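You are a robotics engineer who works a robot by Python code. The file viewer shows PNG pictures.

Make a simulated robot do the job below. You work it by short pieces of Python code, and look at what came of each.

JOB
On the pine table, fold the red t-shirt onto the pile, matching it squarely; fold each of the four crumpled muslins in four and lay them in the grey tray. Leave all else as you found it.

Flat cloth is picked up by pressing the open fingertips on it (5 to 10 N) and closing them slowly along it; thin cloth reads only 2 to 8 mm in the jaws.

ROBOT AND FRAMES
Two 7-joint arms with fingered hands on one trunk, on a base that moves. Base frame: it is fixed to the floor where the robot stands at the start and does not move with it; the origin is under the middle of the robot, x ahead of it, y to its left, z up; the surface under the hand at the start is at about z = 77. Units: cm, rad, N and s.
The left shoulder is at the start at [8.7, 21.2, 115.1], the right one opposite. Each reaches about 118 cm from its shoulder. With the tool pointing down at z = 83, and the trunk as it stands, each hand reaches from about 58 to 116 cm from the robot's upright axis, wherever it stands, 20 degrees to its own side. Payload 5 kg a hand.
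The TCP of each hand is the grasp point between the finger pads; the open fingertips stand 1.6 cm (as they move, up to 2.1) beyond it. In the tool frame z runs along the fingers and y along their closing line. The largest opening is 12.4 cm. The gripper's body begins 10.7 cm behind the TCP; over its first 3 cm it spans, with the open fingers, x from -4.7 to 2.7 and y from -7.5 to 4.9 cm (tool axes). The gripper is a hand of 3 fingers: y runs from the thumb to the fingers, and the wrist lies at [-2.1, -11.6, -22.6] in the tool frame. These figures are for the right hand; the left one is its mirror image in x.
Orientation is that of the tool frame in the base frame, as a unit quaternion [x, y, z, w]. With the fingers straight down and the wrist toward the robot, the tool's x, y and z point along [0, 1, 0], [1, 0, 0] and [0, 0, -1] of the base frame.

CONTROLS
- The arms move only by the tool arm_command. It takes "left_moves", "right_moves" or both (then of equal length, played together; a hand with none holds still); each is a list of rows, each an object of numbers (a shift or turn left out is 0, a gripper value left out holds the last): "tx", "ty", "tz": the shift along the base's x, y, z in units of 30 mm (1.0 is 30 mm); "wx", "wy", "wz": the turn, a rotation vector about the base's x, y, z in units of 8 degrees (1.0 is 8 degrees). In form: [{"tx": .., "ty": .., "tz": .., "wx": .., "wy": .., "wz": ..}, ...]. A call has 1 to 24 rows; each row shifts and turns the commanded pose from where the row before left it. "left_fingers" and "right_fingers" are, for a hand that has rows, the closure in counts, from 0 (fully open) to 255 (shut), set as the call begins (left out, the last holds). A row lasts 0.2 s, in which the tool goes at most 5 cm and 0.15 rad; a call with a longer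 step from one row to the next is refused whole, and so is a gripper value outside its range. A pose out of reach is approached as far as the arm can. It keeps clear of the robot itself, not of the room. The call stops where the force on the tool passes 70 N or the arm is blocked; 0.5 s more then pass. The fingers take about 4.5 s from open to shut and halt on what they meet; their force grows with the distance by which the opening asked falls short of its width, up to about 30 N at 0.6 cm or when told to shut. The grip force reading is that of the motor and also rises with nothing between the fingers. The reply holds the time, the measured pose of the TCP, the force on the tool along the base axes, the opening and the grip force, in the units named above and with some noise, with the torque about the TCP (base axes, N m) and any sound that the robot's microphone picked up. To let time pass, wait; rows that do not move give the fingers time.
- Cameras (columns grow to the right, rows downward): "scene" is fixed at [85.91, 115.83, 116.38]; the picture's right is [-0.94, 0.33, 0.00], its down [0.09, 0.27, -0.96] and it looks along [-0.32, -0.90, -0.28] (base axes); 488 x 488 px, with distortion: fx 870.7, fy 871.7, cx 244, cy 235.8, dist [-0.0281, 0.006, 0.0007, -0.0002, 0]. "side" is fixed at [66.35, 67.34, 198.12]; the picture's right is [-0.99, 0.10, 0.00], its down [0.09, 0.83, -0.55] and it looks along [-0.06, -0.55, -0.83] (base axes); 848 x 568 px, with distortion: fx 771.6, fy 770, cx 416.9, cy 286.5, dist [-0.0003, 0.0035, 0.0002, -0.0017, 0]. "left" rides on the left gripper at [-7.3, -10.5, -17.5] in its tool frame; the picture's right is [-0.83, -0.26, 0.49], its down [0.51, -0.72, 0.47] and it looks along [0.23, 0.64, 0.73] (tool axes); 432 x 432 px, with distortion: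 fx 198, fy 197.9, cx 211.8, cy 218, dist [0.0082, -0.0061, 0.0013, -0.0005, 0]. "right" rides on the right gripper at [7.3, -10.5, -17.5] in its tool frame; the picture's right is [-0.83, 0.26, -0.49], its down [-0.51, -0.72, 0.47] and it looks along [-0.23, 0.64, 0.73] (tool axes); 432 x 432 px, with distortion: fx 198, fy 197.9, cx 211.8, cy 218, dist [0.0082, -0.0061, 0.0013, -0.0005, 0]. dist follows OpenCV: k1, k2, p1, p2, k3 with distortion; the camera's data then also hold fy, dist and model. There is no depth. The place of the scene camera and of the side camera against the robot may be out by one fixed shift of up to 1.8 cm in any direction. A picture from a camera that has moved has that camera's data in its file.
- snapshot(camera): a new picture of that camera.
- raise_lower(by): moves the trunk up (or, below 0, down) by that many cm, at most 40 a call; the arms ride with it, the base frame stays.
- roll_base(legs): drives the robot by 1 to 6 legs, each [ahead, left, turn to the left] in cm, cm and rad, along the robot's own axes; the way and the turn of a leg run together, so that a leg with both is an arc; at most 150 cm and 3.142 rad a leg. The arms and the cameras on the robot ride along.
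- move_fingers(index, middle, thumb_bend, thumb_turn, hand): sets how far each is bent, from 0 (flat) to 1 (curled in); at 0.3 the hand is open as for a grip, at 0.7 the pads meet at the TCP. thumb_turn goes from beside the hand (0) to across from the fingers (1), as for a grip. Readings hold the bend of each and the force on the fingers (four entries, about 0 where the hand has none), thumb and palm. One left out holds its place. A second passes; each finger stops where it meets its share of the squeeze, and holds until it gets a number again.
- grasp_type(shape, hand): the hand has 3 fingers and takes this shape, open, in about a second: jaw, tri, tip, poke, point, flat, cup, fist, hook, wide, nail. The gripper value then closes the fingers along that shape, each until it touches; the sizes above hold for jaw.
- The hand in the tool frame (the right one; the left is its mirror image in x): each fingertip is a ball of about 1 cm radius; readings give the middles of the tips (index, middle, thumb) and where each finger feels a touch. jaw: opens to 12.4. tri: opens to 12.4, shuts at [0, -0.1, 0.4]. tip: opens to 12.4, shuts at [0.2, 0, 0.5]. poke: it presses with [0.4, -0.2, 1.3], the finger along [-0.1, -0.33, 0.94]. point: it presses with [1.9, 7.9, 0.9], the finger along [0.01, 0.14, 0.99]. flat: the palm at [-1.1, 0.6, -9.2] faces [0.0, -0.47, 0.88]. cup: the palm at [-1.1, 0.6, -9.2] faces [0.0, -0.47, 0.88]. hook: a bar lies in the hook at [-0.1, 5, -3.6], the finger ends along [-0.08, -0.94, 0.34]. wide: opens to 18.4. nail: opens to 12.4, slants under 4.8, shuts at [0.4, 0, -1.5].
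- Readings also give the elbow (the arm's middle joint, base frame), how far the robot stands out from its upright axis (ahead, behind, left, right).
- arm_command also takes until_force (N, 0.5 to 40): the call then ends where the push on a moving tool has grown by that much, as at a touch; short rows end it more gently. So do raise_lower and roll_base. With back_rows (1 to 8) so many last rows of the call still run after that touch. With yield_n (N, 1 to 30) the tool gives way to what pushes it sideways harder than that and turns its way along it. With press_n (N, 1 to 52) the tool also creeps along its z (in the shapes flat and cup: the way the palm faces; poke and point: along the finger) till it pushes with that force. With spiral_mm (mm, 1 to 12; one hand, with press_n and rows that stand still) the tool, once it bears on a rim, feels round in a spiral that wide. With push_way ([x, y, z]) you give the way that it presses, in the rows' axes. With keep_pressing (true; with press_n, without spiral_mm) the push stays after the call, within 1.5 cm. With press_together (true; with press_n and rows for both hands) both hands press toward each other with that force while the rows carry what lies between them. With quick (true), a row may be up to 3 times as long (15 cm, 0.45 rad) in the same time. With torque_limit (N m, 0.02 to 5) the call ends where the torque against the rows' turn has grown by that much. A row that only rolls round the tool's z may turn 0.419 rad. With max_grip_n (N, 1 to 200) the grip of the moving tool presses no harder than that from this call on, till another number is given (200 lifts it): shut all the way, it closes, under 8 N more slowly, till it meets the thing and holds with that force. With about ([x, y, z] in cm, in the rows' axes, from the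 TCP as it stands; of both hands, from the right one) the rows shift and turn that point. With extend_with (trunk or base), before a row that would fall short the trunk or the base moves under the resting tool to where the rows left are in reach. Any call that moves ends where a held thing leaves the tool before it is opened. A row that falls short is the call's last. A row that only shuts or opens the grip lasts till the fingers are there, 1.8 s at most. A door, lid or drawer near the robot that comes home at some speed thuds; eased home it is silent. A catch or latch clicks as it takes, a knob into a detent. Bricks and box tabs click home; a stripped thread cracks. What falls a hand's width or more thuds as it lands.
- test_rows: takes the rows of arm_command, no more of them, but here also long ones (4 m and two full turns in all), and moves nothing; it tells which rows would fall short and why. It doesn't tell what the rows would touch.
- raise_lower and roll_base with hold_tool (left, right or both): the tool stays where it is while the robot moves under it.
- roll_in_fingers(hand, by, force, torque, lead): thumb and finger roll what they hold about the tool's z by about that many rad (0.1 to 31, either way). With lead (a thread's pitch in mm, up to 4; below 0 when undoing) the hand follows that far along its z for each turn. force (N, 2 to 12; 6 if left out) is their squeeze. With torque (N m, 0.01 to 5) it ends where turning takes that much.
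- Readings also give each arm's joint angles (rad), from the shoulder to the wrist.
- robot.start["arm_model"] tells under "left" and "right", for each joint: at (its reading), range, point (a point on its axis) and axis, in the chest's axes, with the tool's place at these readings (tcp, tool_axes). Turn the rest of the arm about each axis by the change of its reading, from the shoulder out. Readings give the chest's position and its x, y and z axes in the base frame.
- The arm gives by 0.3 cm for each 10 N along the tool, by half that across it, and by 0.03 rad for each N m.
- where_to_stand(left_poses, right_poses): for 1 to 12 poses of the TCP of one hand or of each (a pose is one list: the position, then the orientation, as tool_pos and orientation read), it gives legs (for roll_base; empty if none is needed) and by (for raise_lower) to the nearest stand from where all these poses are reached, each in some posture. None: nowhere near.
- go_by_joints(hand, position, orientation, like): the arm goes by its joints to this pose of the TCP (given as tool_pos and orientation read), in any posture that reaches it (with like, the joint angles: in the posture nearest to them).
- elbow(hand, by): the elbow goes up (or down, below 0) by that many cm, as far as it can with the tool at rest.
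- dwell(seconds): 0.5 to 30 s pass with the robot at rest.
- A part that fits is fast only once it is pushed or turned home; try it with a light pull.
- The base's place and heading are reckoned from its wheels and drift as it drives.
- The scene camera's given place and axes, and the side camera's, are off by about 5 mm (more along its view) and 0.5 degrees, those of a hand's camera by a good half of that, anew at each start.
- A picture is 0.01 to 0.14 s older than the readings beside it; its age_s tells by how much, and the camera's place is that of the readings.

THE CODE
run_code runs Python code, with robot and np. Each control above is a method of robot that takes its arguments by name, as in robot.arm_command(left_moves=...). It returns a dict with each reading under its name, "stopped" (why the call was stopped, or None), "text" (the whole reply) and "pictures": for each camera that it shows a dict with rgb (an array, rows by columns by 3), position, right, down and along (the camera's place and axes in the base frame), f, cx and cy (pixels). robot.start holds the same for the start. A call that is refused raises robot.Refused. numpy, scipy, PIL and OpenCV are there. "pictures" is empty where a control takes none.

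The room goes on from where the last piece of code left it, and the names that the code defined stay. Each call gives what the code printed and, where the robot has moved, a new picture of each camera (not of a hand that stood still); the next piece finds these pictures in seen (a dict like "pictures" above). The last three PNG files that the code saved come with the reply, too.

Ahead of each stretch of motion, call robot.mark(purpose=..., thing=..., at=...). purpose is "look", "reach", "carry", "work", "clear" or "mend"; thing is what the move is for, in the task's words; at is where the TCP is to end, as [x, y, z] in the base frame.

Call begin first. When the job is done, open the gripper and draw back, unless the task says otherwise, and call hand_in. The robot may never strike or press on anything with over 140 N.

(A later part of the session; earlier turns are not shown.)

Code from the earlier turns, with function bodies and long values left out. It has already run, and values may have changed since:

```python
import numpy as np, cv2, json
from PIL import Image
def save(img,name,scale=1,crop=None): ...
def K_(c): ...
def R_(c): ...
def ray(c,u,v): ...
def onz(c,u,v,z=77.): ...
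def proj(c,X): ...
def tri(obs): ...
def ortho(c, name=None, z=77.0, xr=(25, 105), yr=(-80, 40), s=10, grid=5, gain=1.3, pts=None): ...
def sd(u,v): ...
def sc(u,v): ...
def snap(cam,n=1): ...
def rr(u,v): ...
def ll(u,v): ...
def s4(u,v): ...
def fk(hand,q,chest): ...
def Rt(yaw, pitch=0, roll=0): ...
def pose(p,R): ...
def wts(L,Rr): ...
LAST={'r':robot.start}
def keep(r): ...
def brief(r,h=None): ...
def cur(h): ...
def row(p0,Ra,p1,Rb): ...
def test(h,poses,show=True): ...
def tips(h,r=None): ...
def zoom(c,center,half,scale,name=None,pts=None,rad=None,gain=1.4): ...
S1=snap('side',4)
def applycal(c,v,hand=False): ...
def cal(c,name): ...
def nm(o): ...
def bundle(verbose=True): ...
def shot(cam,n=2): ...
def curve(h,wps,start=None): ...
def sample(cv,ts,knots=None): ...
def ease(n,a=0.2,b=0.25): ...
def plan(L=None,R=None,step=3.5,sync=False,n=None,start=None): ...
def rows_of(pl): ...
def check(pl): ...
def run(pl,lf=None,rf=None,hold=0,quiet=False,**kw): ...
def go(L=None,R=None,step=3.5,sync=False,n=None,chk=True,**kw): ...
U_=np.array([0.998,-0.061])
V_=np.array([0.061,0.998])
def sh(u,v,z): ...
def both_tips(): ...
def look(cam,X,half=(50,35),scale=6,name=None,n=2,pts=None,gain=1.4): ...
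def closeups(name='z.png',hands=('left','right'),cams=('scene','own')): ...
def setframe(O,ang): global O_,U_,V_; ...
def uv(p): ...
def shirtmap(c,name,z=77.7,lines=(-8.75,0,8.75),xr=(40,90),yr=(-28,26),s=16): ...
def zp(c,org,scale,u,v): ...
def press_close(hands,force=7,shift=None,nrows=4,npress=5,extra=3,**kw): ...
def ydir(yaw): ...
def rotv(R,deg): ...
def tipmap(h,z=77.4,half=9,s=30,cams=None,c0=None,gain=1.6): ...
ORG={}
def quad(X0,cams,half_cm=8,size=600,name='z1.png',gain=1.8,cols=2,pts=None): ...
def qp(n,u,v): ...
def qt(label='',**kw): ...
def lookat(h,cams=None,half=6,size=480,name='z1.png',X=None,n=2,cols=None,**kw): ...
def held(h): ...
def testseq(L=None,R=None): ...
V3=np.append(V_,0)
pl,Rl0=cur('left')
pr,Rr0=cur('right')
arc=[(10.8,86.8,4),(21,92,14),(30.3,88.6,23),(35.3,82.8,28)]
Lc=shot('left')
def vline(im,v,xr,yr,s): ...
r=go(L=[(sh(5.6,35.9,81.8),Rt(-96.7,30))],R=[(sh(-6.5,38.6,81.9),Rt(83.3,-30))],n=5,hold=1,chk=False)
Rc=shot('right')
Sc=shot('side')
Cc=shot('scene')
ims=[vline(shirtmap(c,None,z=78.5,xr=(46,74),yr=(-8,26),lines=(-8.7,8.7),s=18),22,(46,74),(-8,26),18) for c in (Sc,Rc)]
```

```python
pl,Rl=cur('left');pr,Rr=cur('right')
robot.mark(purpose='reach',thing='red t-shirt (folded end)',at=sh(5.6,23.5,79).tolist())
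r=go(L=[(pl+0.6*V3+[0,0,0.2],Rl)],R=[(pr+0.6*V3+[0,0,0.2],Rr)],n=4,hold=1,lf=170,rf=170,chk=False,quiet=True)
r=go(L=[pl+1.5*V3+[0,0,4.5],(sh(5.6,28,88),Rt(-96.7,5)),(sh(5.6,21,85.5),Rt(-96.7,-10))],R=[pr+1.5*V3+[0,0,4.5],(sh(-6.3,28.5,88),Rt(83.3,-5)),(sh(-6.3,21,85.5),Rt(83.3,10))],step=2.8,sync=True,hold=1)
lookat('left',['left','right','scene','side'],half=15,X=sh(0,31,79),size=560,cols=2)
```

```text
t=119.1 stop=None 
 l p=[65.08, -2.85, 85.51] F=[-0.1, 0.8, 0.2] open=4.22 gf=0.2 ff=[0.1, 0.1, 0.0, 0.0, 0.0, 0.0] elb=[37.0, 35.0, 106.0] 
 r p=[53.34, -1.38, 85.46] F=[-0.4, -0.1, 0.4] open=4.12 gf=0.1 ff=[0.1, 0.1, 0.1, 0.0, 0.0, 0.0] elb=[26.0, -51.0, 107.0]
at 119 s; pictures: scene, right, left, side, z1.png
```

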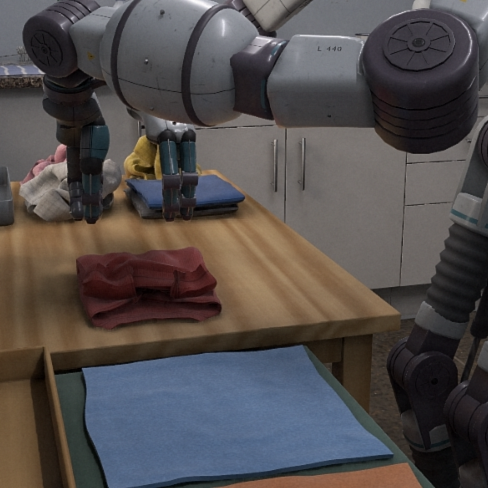

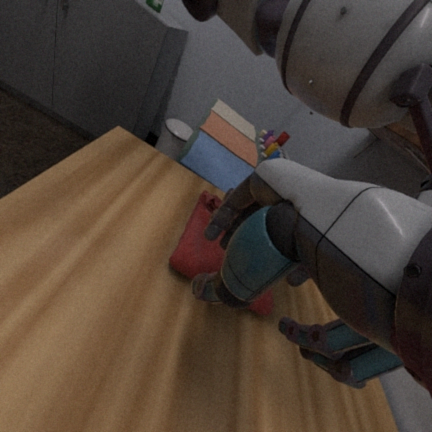

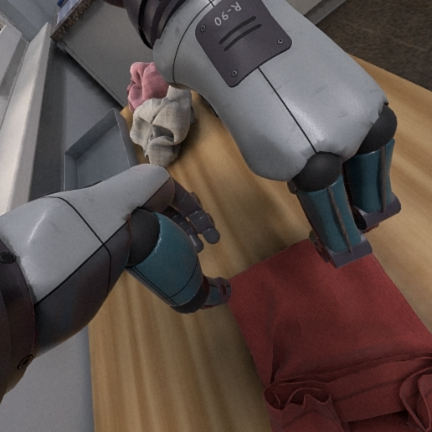

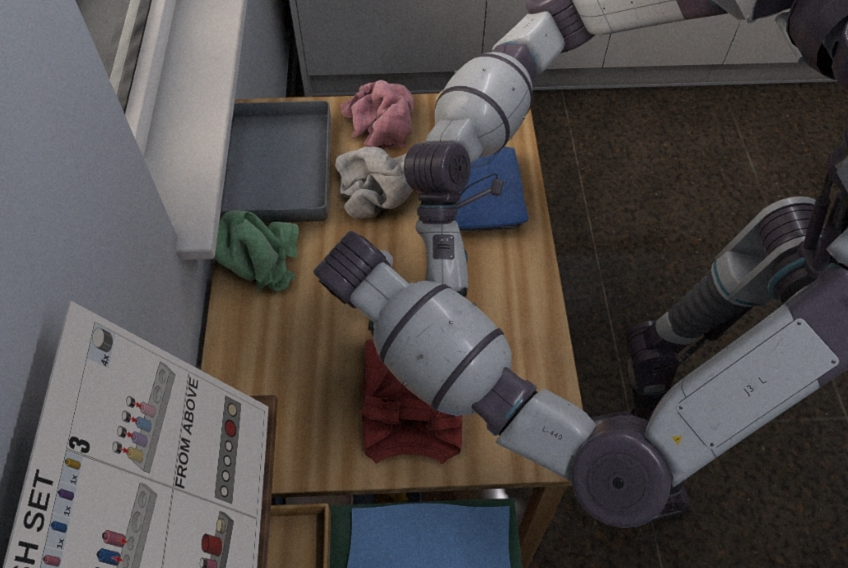

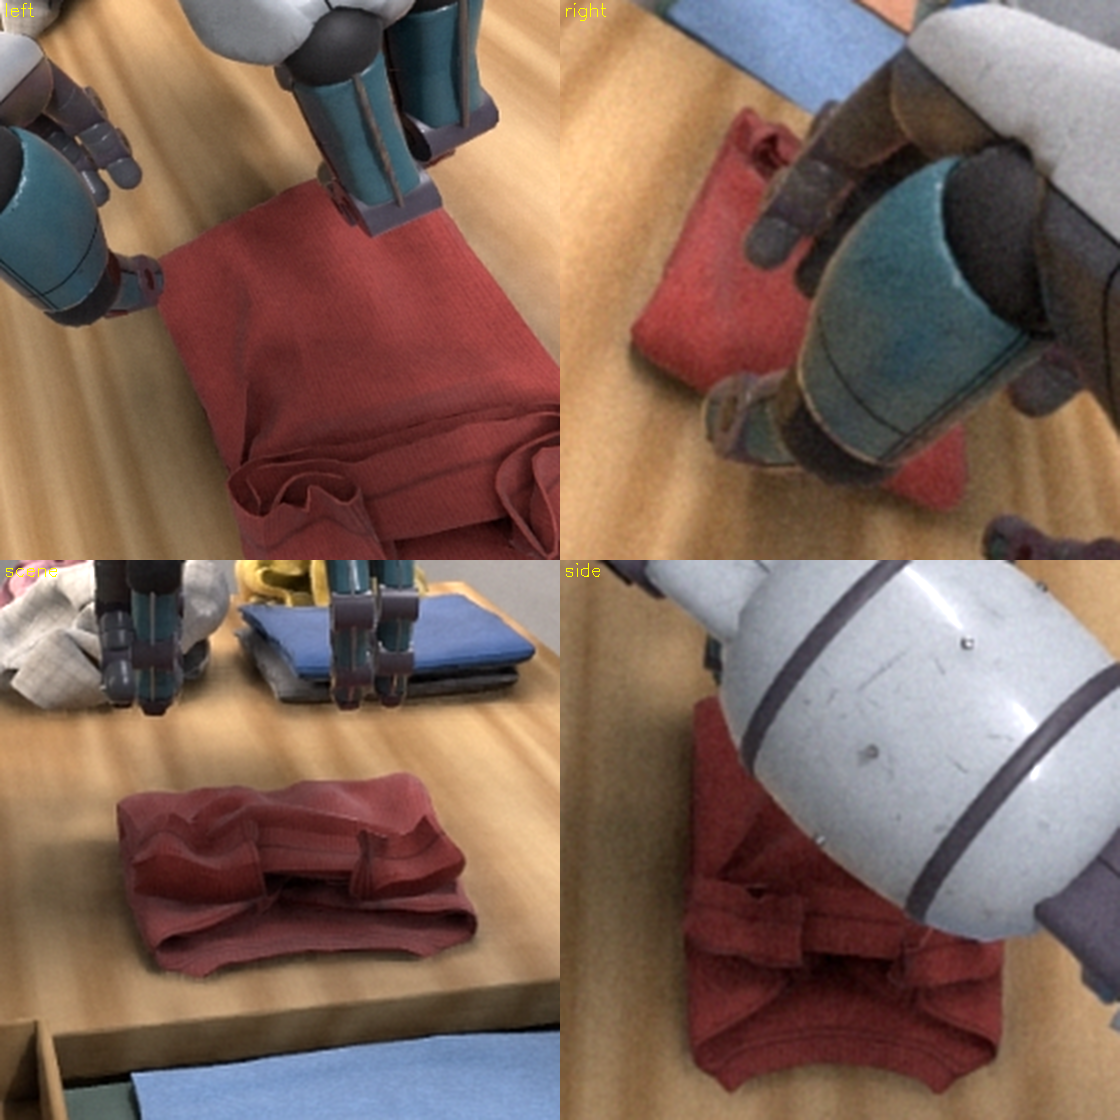

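```python
A=qt('near corner',scene=(412,776),right=(640,325)); B=qt('far corner',scene=(124,800),left=(160,262),right=(962,480),side=(697,700))
print(uv(A),uv(B))
Lc=shot('left');Rc=shot('right')
ims=[vline(shirtmap(c,None,z=78.5,xr=(46,74),yr=(-8,26),lines=(-8.7,8.7),s=18),22,(46,74),(-8,26),18) for c in (Lc,Rc)]
Image.fromarray(np.hstack(ims)).save('o1.png')
```

```text
near corner [50.79  0.16 79.54] [0.36 0.36]
far corner [67.16 -1.44 79.35] [0.36 0.96 0.54 0.65]
[-8.97 22.27] [ 7.48 22.59]
at 119 s; pictures: o1.png
```

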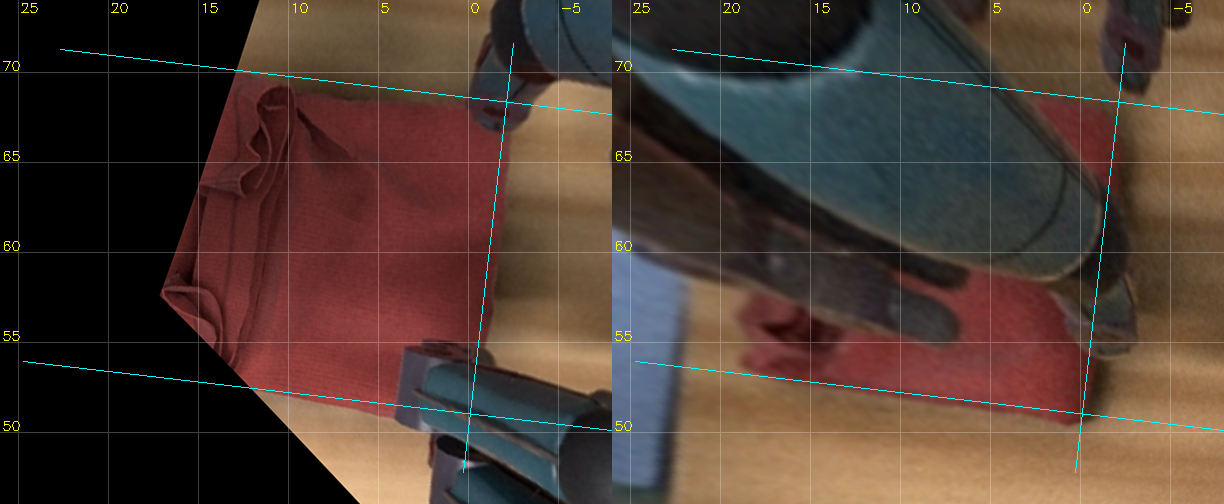

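```python
r=go(L=[(sh(5.4,23.5,82),Rt(-96.7,-4)),(sh(5.4,23.5,79.3),Rt(-96.7,-3))],R=[(sh(-6.3,23.5,82),Rt(83.3,6)),(sh(-6.3,23.5,79.4),Rt(83.3,5))],step=1.6,lf=178,rf=178,chk=False,quiet=True)
r=press_close(['left','right'],5,{'left':1.3*V3,'right':1.3*V3},nrows=7,npress=4,extra=2)
pl,Rl0=cur('left');pr,Rr0=cur('right'); print(uv(pl),uv(pr))
robot.mark(purpose='carry',thing='red t-shirt',at=[48.7,-26.5,84])
r=go(L=[(pl+0.7*V3+[0,0,4],Rl0)],R=[(pr+0.7*V3+[0,0,4],Rr0)],n=5,chk=False,hold=0)
print(r['left_fingertips'],r['right_fingertips'])
lookat('left',['left','right','scene'],half=12,X=sh(0,27,80))
```

```text
t=122.1 stop=None 
 l p=[65.13, -0.22, 78.94] F=[-0.1, -0.1, 3.1] open=3.56 gf=0.1 ff=[0.0, 0.0, 0.0, 0.1, 0.1, 0.0] elb=[33.0, 37.0, 103.0] 
 r p=[53.53, 1.09, 79.19] F=[0.1, -0.3, 3.0] open=3.89 gf=0.0 ff=[0.1, 0.1, 0.0, 0.1, 0.0, 0.0] elb=[27.0, -48.0, 105.0]
t=124.5 stop=None 
 l p=[65.27, 1.11, 78.94] F=[-1.2, 1.1, 5.3] open=0.00 gf=29.8 ff=[0.0, 0.0, 0.0, 0.0, 0.0, 0.0] elb=[33.0, 38.0, 103.0] 
 r p=[53.68, 2.38, 79.45] F=[0.9, 1.3, 4.1] open=0.00 gf=29.9 ff=[0.0, 0.1, 0.0, 0.1, 0.0, 0.1] elb=[28.0, -47.0, 105.0]
left [[-0.84, 0.59, 0.58], [1.47, 0.69, 0.56], [0.03, -1.67, 0.38]]
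right [[0.72, 0.56, 0.5], [-1.49, 0.68, 0.43], [-0.07, -1.58, 0.39]]
[ 5.3 24.9] [-6.36 24.81]
t=126.1 stop=None 
 l p=[65.37, 1.76, 82.83] F=[-0.5, 0.5, -0.2] open=0.00 gf=30.3 ff=[0.0, 0.1, 0.1, 0.0, 0.1, 0.0] elb=[34.0, 39.0, 104.0] 
 r p=[53.79, 3.06, 83.17] F=[-0.2, 0.1, 0.1] open=0.00 gf=30.4 ff=[0.1, 0.0, 0.0, 0.0, 0.0, 0.1] elb=[29.0, -47.0, 106.0]
[[-0.84, 0.59, 0.58], [1.6, 0.39, 0.46], [0.03, -1.67, 0.38]] [[0.94, 0.4, 0.52], [-1.58, 0.73, 0.56], [-0.07, -1.58, 0.39]]
at 126 s; pictures: scene, right, left, side, z1.png
```

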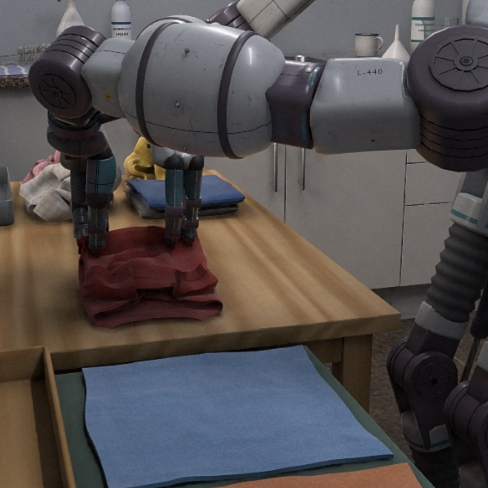

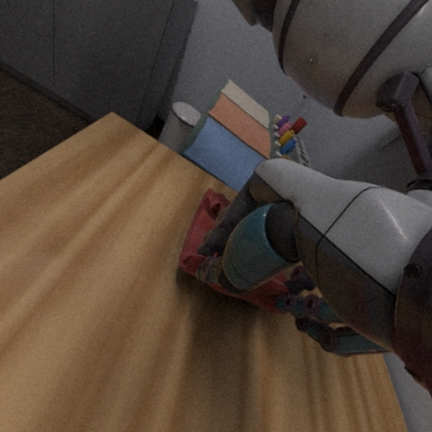

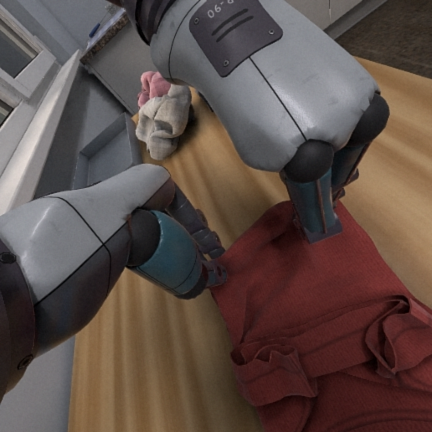

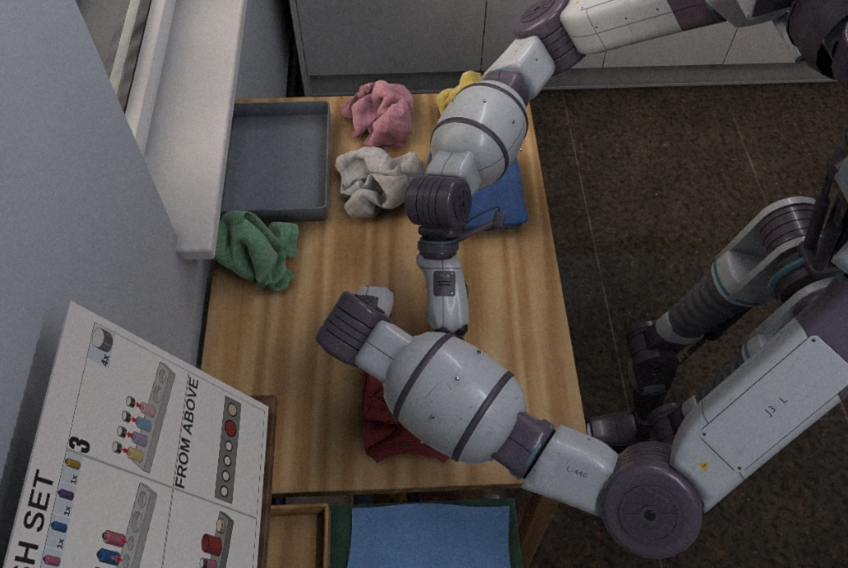

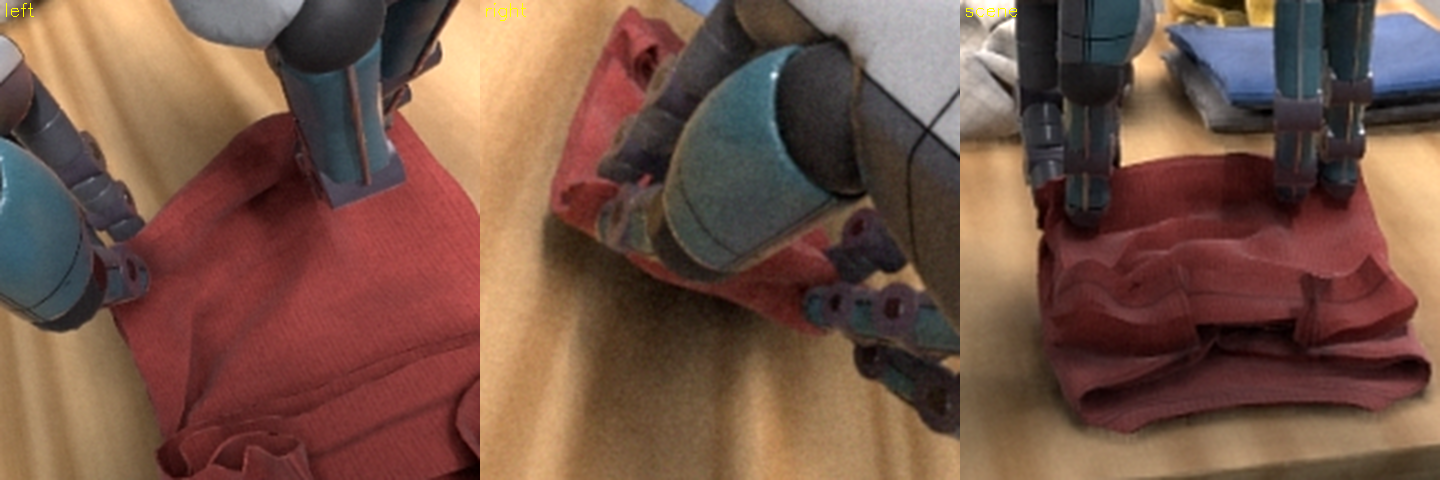

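```python
def pair(c,z,ang,pitch,half=5.83):
    # centre c=(x,y); ang: strip direction (deg from +y toward +x); pitch>0: fingers point toward -v
    a=np.radians(ang); U=np.array([np.cos(a),-np.sin(a),0]); c=np.array([c[0],c[1],z],float)
    return (c+half*U,Rt(-90-ang,pitch)),(c-half*U,Rt(90-ang,-pitch))
def pairs(lst,**kw):
    q=[pair(*a,**kw) for a in lst]; return dict(L=[a for a,b in q],R=[b for a,b in q])
r=go(**pairs([((60.2,7.5),93,6.7,-3),((58.5,7),102.5,5.5,0),((48,-6),104.5,2,0),((43.0,-18),104.5,0.5,0)]),step=2.8,sync=True,hold=2)
lookat('left',['left','right','scene','side'],half=17,X=(43,-18,93),size=560,cols=2)
```

```text
t=133.0 stop=None 
 l p=[48.85, -18.12, 104.45] F=[-0.6, 0.7, 0.0] open=0.00 gf=29.9 ff=[0.0, 0.1, 0.0, 0.1, 0.0, 0.0] elb=[39.0, 31.0, 107.0] 
 r p=[37.22, -17.96, 104.53] F=[0.2, 0.1, 0.0] open=0.00 gf=29.8 ff=[0.0, 0.1, 0.0, 0.0, 0.0, 0.1] elb=[14.0, -66.0, 125.0]
at 133 s; pictures: scene, right, left, side, z1.png
```

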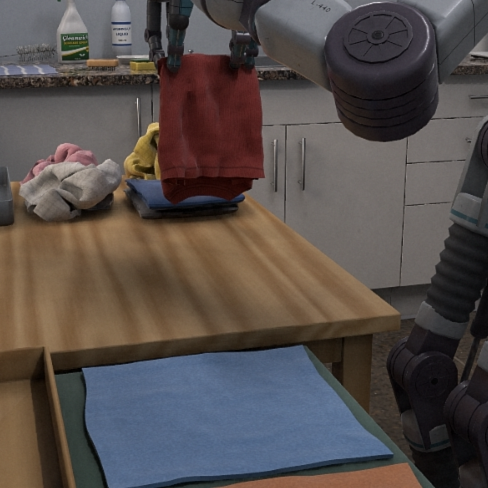

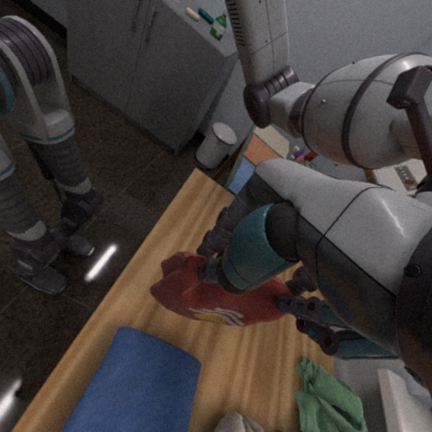

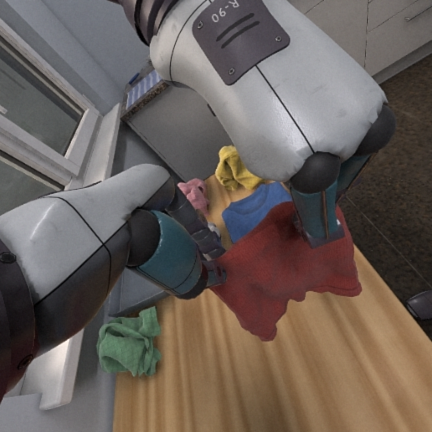

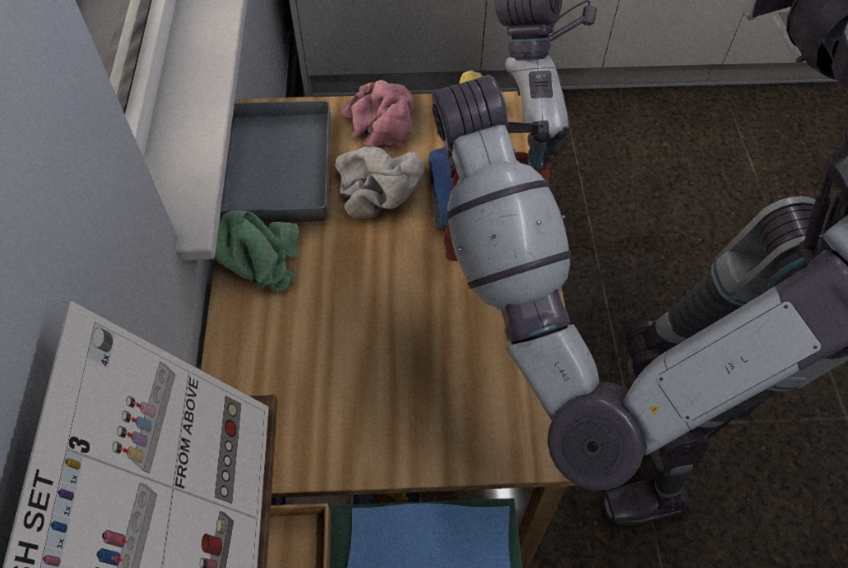

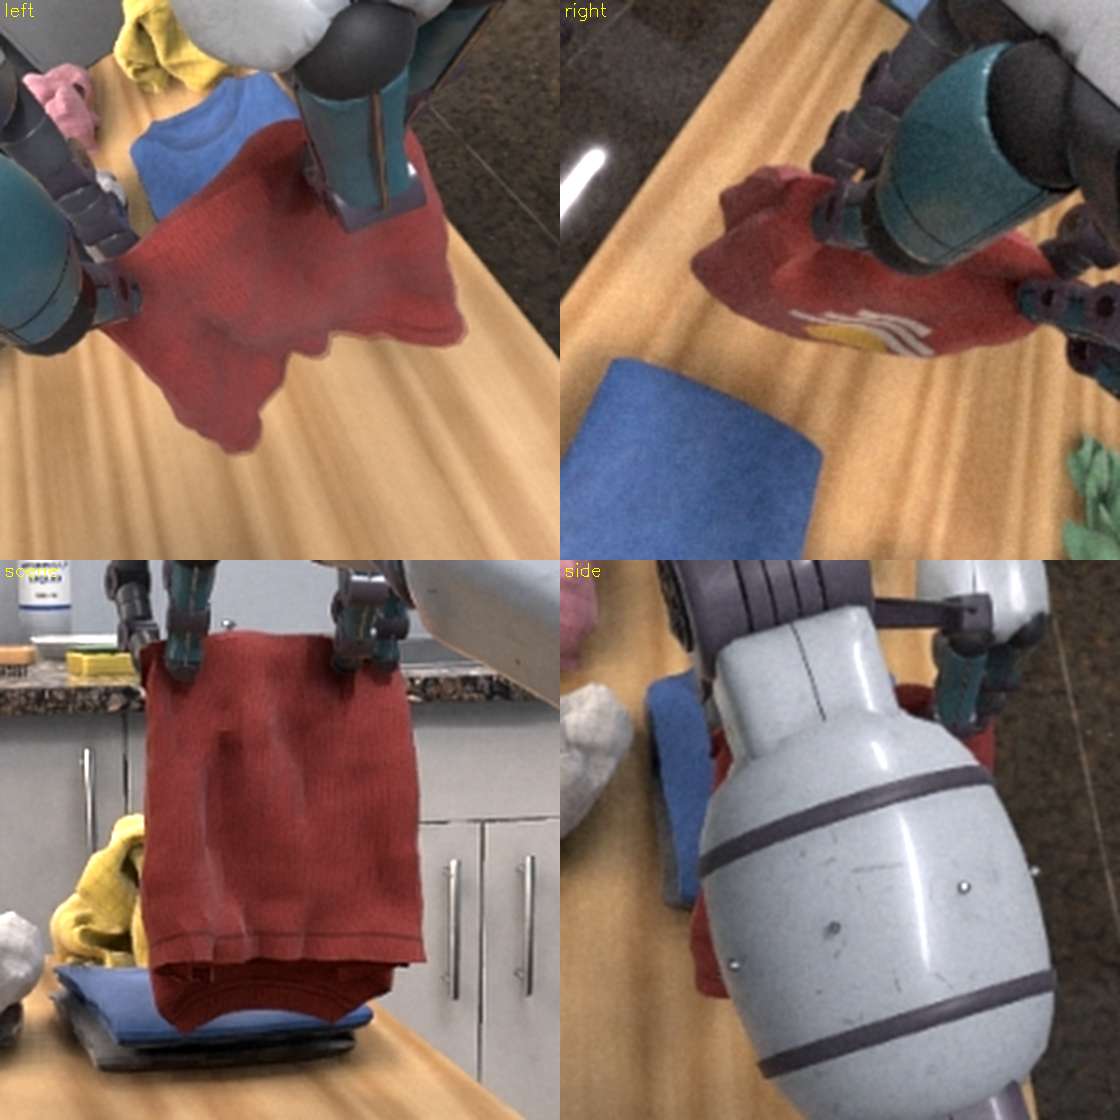

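```python
A=qt('far hem',scene=(150,962),left=(238,452),side=(693,985)); B=qt('near hem',scene=(425,960),left=(465,335),right=(722,205))
def ony(n,u,v,y):
    o=qp(n,u,v); d=ray(*o); p=np.array(o[0]['position']); return (p+d*(y-p[1])/d[1]).round(1)
for y in (-18,-20,-22): print(y,'tips',ony('scene',188,1030,y),ony('scene',330,1022,y),'shoulders',ony('scene',155,995,y),ony('scene',392,990,y))
print('near shoulder',qt(scene=(392,990),right=(695,265)))
print('top',ony('scene',140,645,-18),ony('scene',400,640,-18),ony('scene',260,632,-18))
print('pile corners',qt(scene=(120,1040),right=(822,457)),qt(scene=(372,1018),right=(618,360)))
ims=[ortho(c,z=80.1,xr=(30,58),yr=(-50,-20),s=18,gain=1.6) for c in (ORG['left'][0],ORG['right'][0],cal(S1,'side'))]
Image.fromarray(np.hstack(ims)).save('o1.png')
```

```text
far hem [ 52.19 -12.14  87.23] [0.62 1.19 0.57]
near hem [ 35.49 -13.41  85.81] [0.35 0.67 0.69]
-18 tips [ 49.  -18.   81.8] [ 39.9 -18.   81.6] shoulders [ 51.  -18.   84.1] [ 35.8 -18.   83.3]
-20 tips [ 48.5 -20.   81.3] [ 39.2 -20.   81.1] shoulders [ 50.5 -20.   83.6] [ 35.1 -20.   82.8]
-22 tips [ 47.9 -22.   80.8] [ 38.5 -22.   80.6] shoulders [ 50.  -22.   83.2] [ 34.3 -22.   82.4]
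 [ 35.96 -17.89  83.37] [0.11 0.11]
near shoulder [ 35.96 -17.89  83.37]
top [ 51.5 -18.  104.9] [ 35.5 -18.  104.8] [ 44.3 -18.  105.5]
 [ 51.44 -25.34  79.6 ] [0.05 0.05]
 [ 34.71 -24.46  79.97] [0.06 0.06]
pile corners [ 51.44 -25.34  79.6 ] [ 34.71 -24.46  79.97]
at 133 s; pictures: o1.png
```

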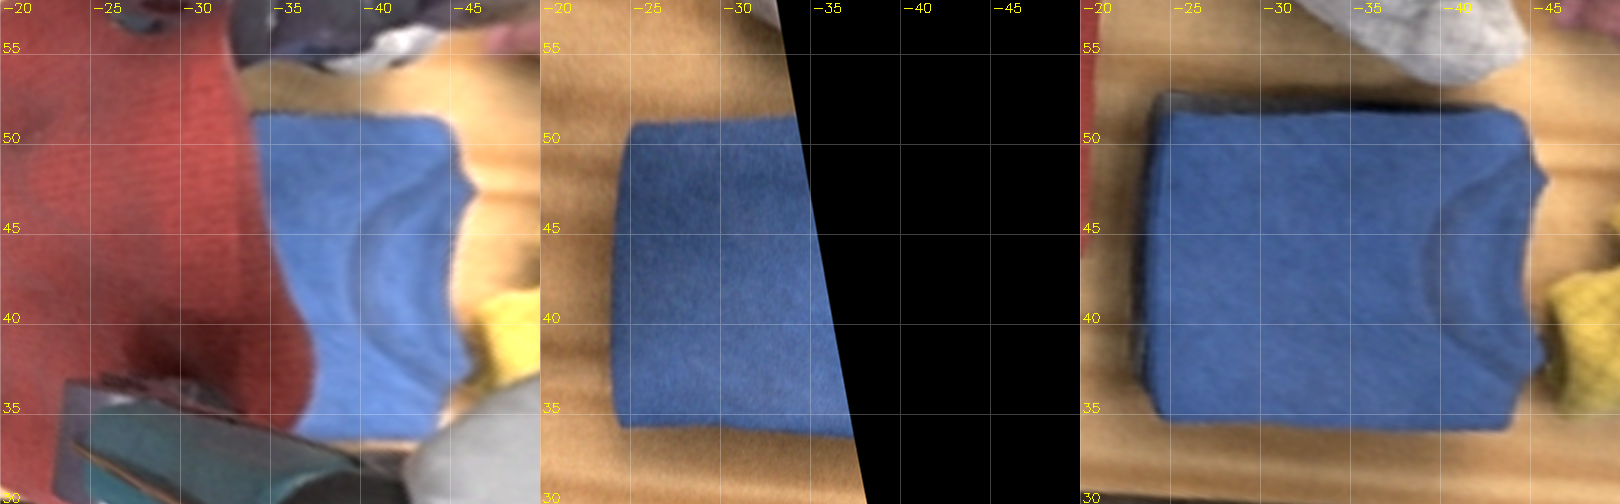

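```python
q=pairs([((42.35,-34),103.0,1,45),((42.35,-30),92,1,45),((42.35,-26.5),82.8,1,45)]); testseq(**q)
r=go(**pairs([((42.4,-34),103.5,1,45)]),step=2.2,sync=True,hold=2)
lookat('left',['left','right','scene','side'],half=17,X=(43,-36,91),size=560,cols=2)
```

```text
OK
t=135.7 stop=None 
 l p=[48.3, -34.07, 103.47] F=[-0.3, 0.9, 0.0] open=0.00 gf=29.9 ff=[0.0, 0.0, 0.1, 0.0, 0.1, 0.0] elb=[27.0, 24.0, 95.0] 
 r p=[36.57, -33.92, 103.47] F=[0.8, 0.6, 0.2] open=0.00 gf=29.9 ff=[0.0, 0.1, 0.0, 0.0, 0.0, 0.0] elb=[18.0, -65.0, 125.0]
at 137 s; pictures: scene, right, left, side, z1.png
```

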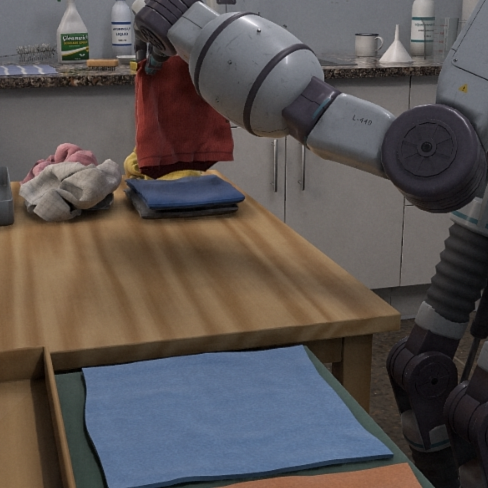

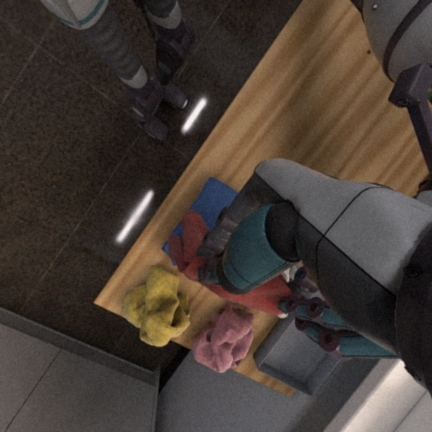

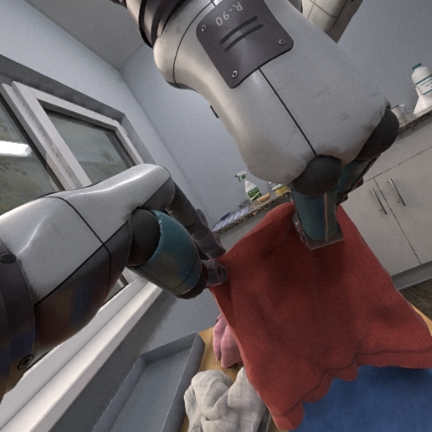

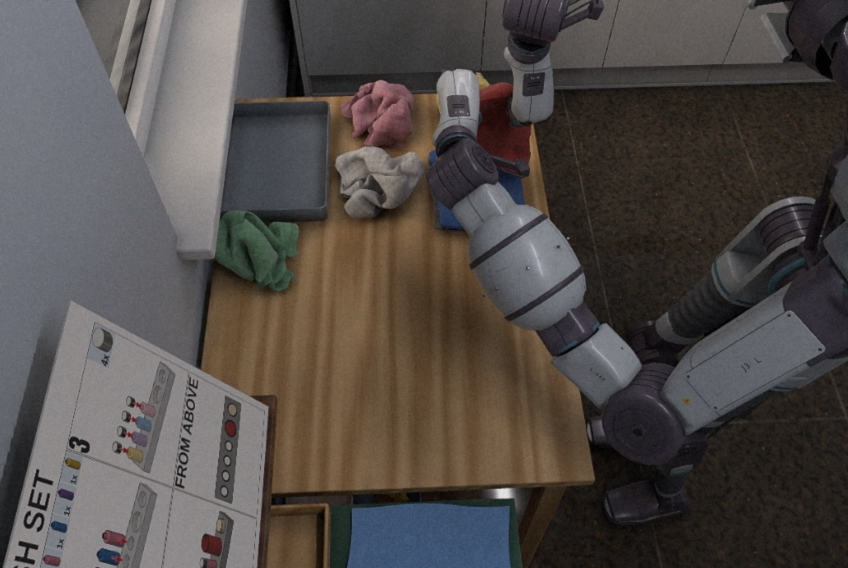

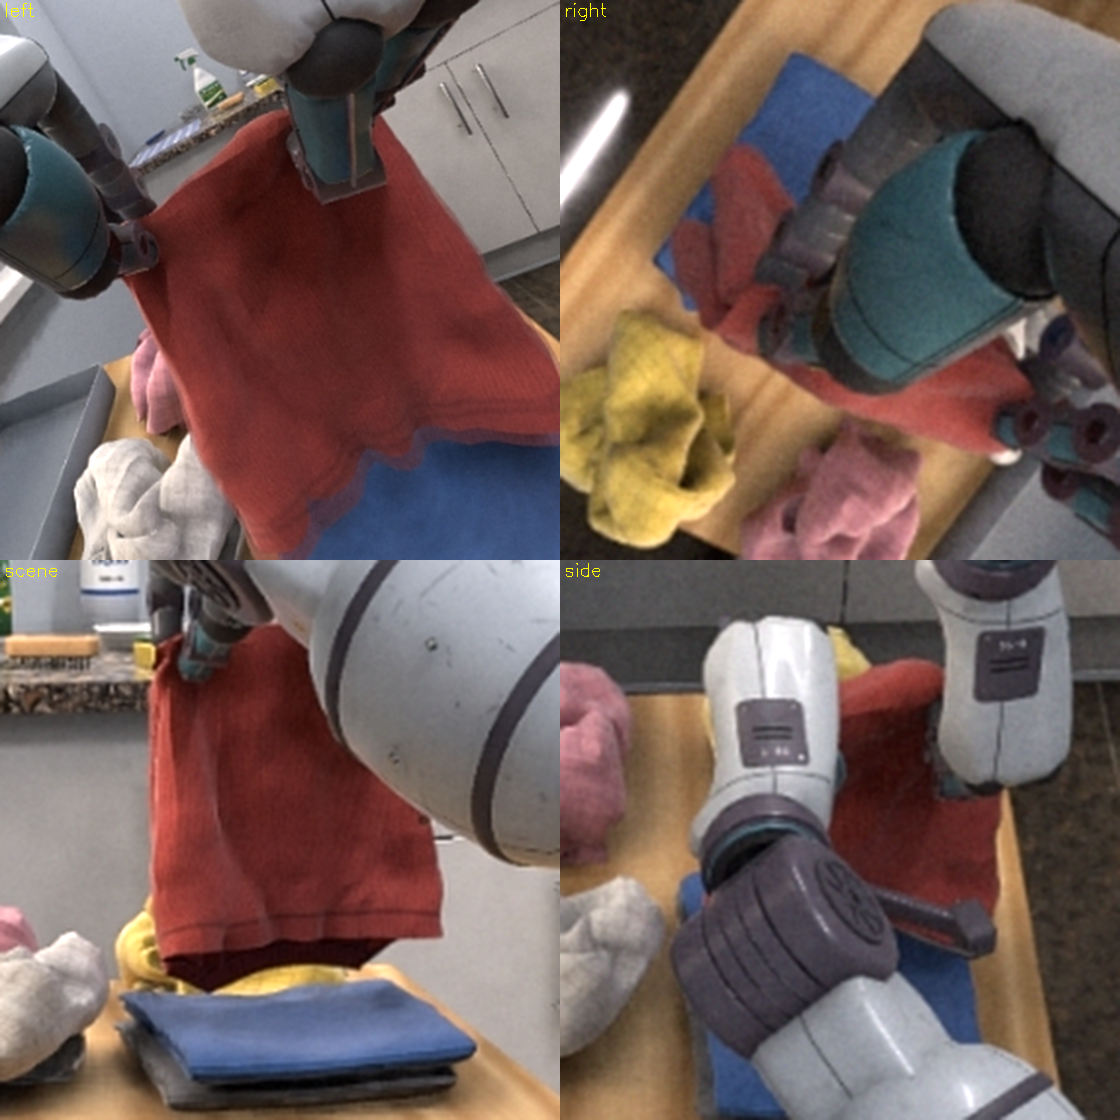

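```python
B=qt('near hem',scene=(440,935),right=(742,148),side=(995,910))
B=qt('near shoulder',scene=(395,940),right=(688,228))
B=qt('far hem',scene=(162,955),left=(262,562))
for y in (-37,-39,-41): print(y,'tip',ony('scene',208,992,y),'far shoulder',ony('scene',168,975,y))
def arm_pts(h,r=None):
    r=r or LAST['r']; return fk(h,r[h+'_joint angles'],(np.array(r['chest position']),r['chest axes']))[2]
print(arm_pts('left').round(0))
```

```text
near hem [ 33.95 -32.98  85.93] [0.68 0.59 0.99]
near shoulder [ 34.46 -39.46  83.69] [0.32 0.32]
far hem [ 51.41 -31.16  85.22] [0.45 0.45]
-37 tip [ 47.6 -37.   81.8] far shoulder [ 50.1 -37.   83. ]
-39 tip [ 47.1 -39.   81.4] far shoulder [ 49.7 -39.   82.6]
-41 tip [ 46.7 -41.   80.9] far shoulder [ 49.2 -41.   82.2]
[[  2.  13. 136.]
 [  2.  21. 136.]
 [  9.  23. 123.]
 [ 27.  24.  95.]
 [ 36.  13.  98.]
 [ 51. -10. 111.]
 [ 51. -15. 110.]]
at 137 s; pictures: none, as the robot has not moved
```

```python
r=go(**pairs([((42.5,-41.0),104.3,1,45),((42.5,-42.3),101,1,45),((42.5,-45.5),99.0,1,45)]),step=1.8,sync=True,hold=2)
lookat('left',['left','right','scene','side'],half=14,X=(43,-46,86),size=560,cols=2)
```

```text
t=140.4 stop=None 
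 l p=[48.27, -45.6, 99.07] F=[-0.5, 1.0, 0.3] open=0.00 gf=30.5 ff=[0.0, 0.1, 0.0, 0.1, 0.0, 0.0] elb=[30.0, 17.0, 98.0] 
 r p=[36.54, -45.37, 98.94] F=[1.0, 0.8, -0.3] open=0.00 gf=30.3 ff=[0.1, 0.0, 0.0, 0.0, 0.1, 0.1] elb=[8.0, -69.0, 132.0]
at 142 s; pictures: scene, right, left, side, z1.png
```

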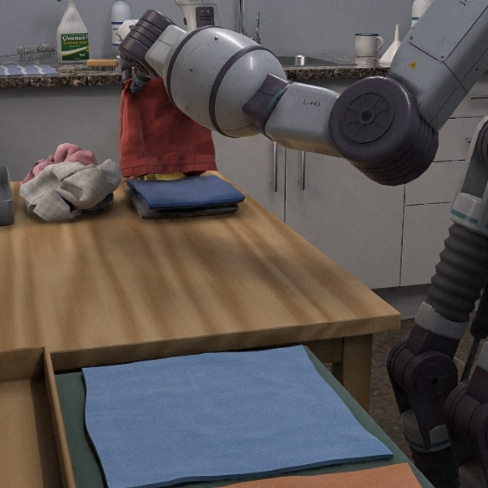

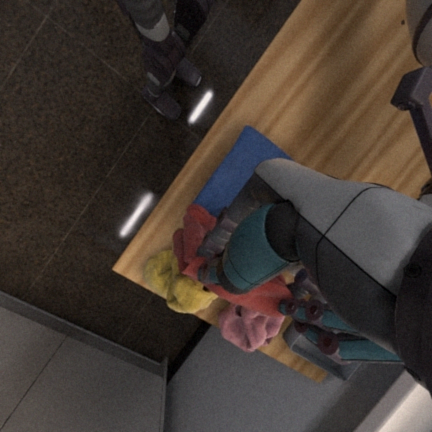

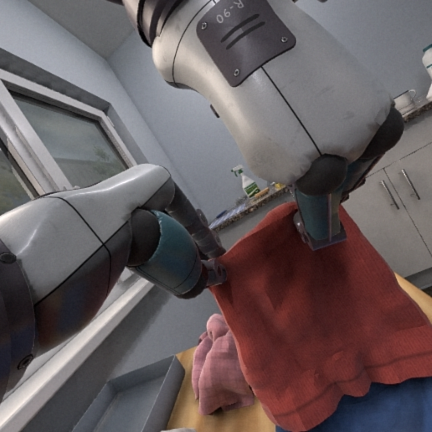

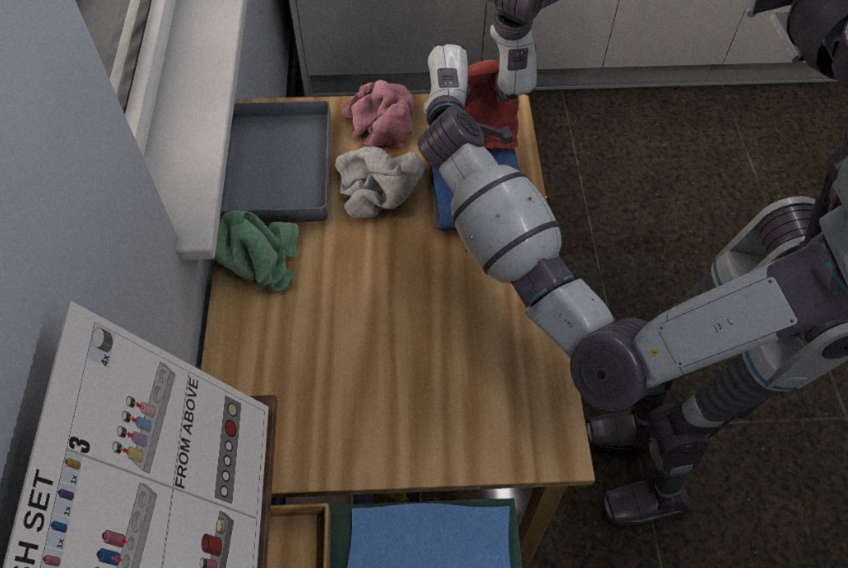

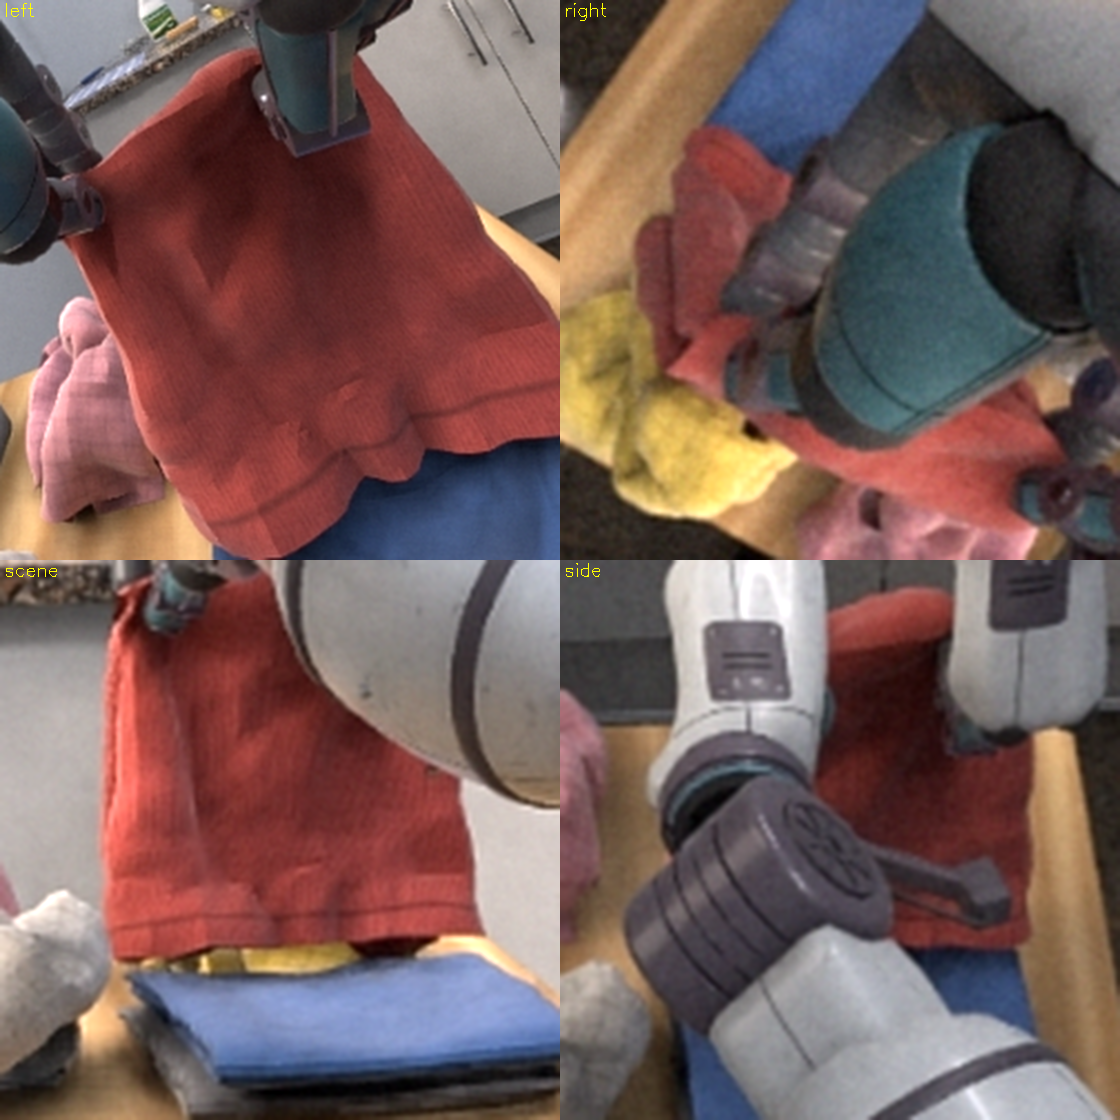

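```python
B=qt('near hem',scene=(483,935),right=(697,130),side=(1028,945))
B=qt('far hem',scene=(117,960),left=(240,562))
B=qt('mid hem',scene=(275,945),left=(400,482))
B=qt('near shoulder',scene=(438,940),right=(650,222))
```

```text
near hem [ 33.53 -43.36  80.97] [0.27 0.22 0.36]
far hem [ 51.36 -42.9   80.72] [1.04 1.04]
mid hem [ 43.24 -43.54  81.05] [1.04 1.04]
near shoulder [ 34.02 -49.36  79.81] [0.07 0.07]
at 142 s; pictures: none, as the robot has not moved
```

```python
r=go(**pairs([((42.7,-44.8),97.6,1,45),((42.7,-39.5),96.3,1,44),((42.6,-33),92,1,42),((42.5,-29),87.5,1,40)]),step=1.8,sync=True,hold=1)
print(arm_pts('left').round(0))
lookat('left',['left','right','scene','side'],half=16,X=(43,-38,83),size=560,cols=2)
```

```text
t=148.1 stop=None 
 l p=[48.3, -29.1, 87.46] F=[-0.5, 0.7, 0.0] open=0.00 gf=29.9 ff=[0.0, 0.0, 0.0, 0.1, 0.0, 0.1] elb=[25.0, 30.0, 95.0] 
 r p=[36.72, -28.89, 87.54] F=[0.4, 0.6, 0.3] open=0.00 gf=30.2 ff=[0.0, 0.1, 0.1, 0.0, 0.1, 0.0] elb=[18.0, -62.0, 117.0]
[[  2.  13. 136.]
 [  2.  21. 136.]
 [  8.  25. 124.]
 [ 25.  30.  95.]
 [ 34.  19.  93.]
 [ 51.  -6.  97.]
 [ 51. -11.  96.]]
at 150 s; pictures: scene, right, left, side, z1.png
```

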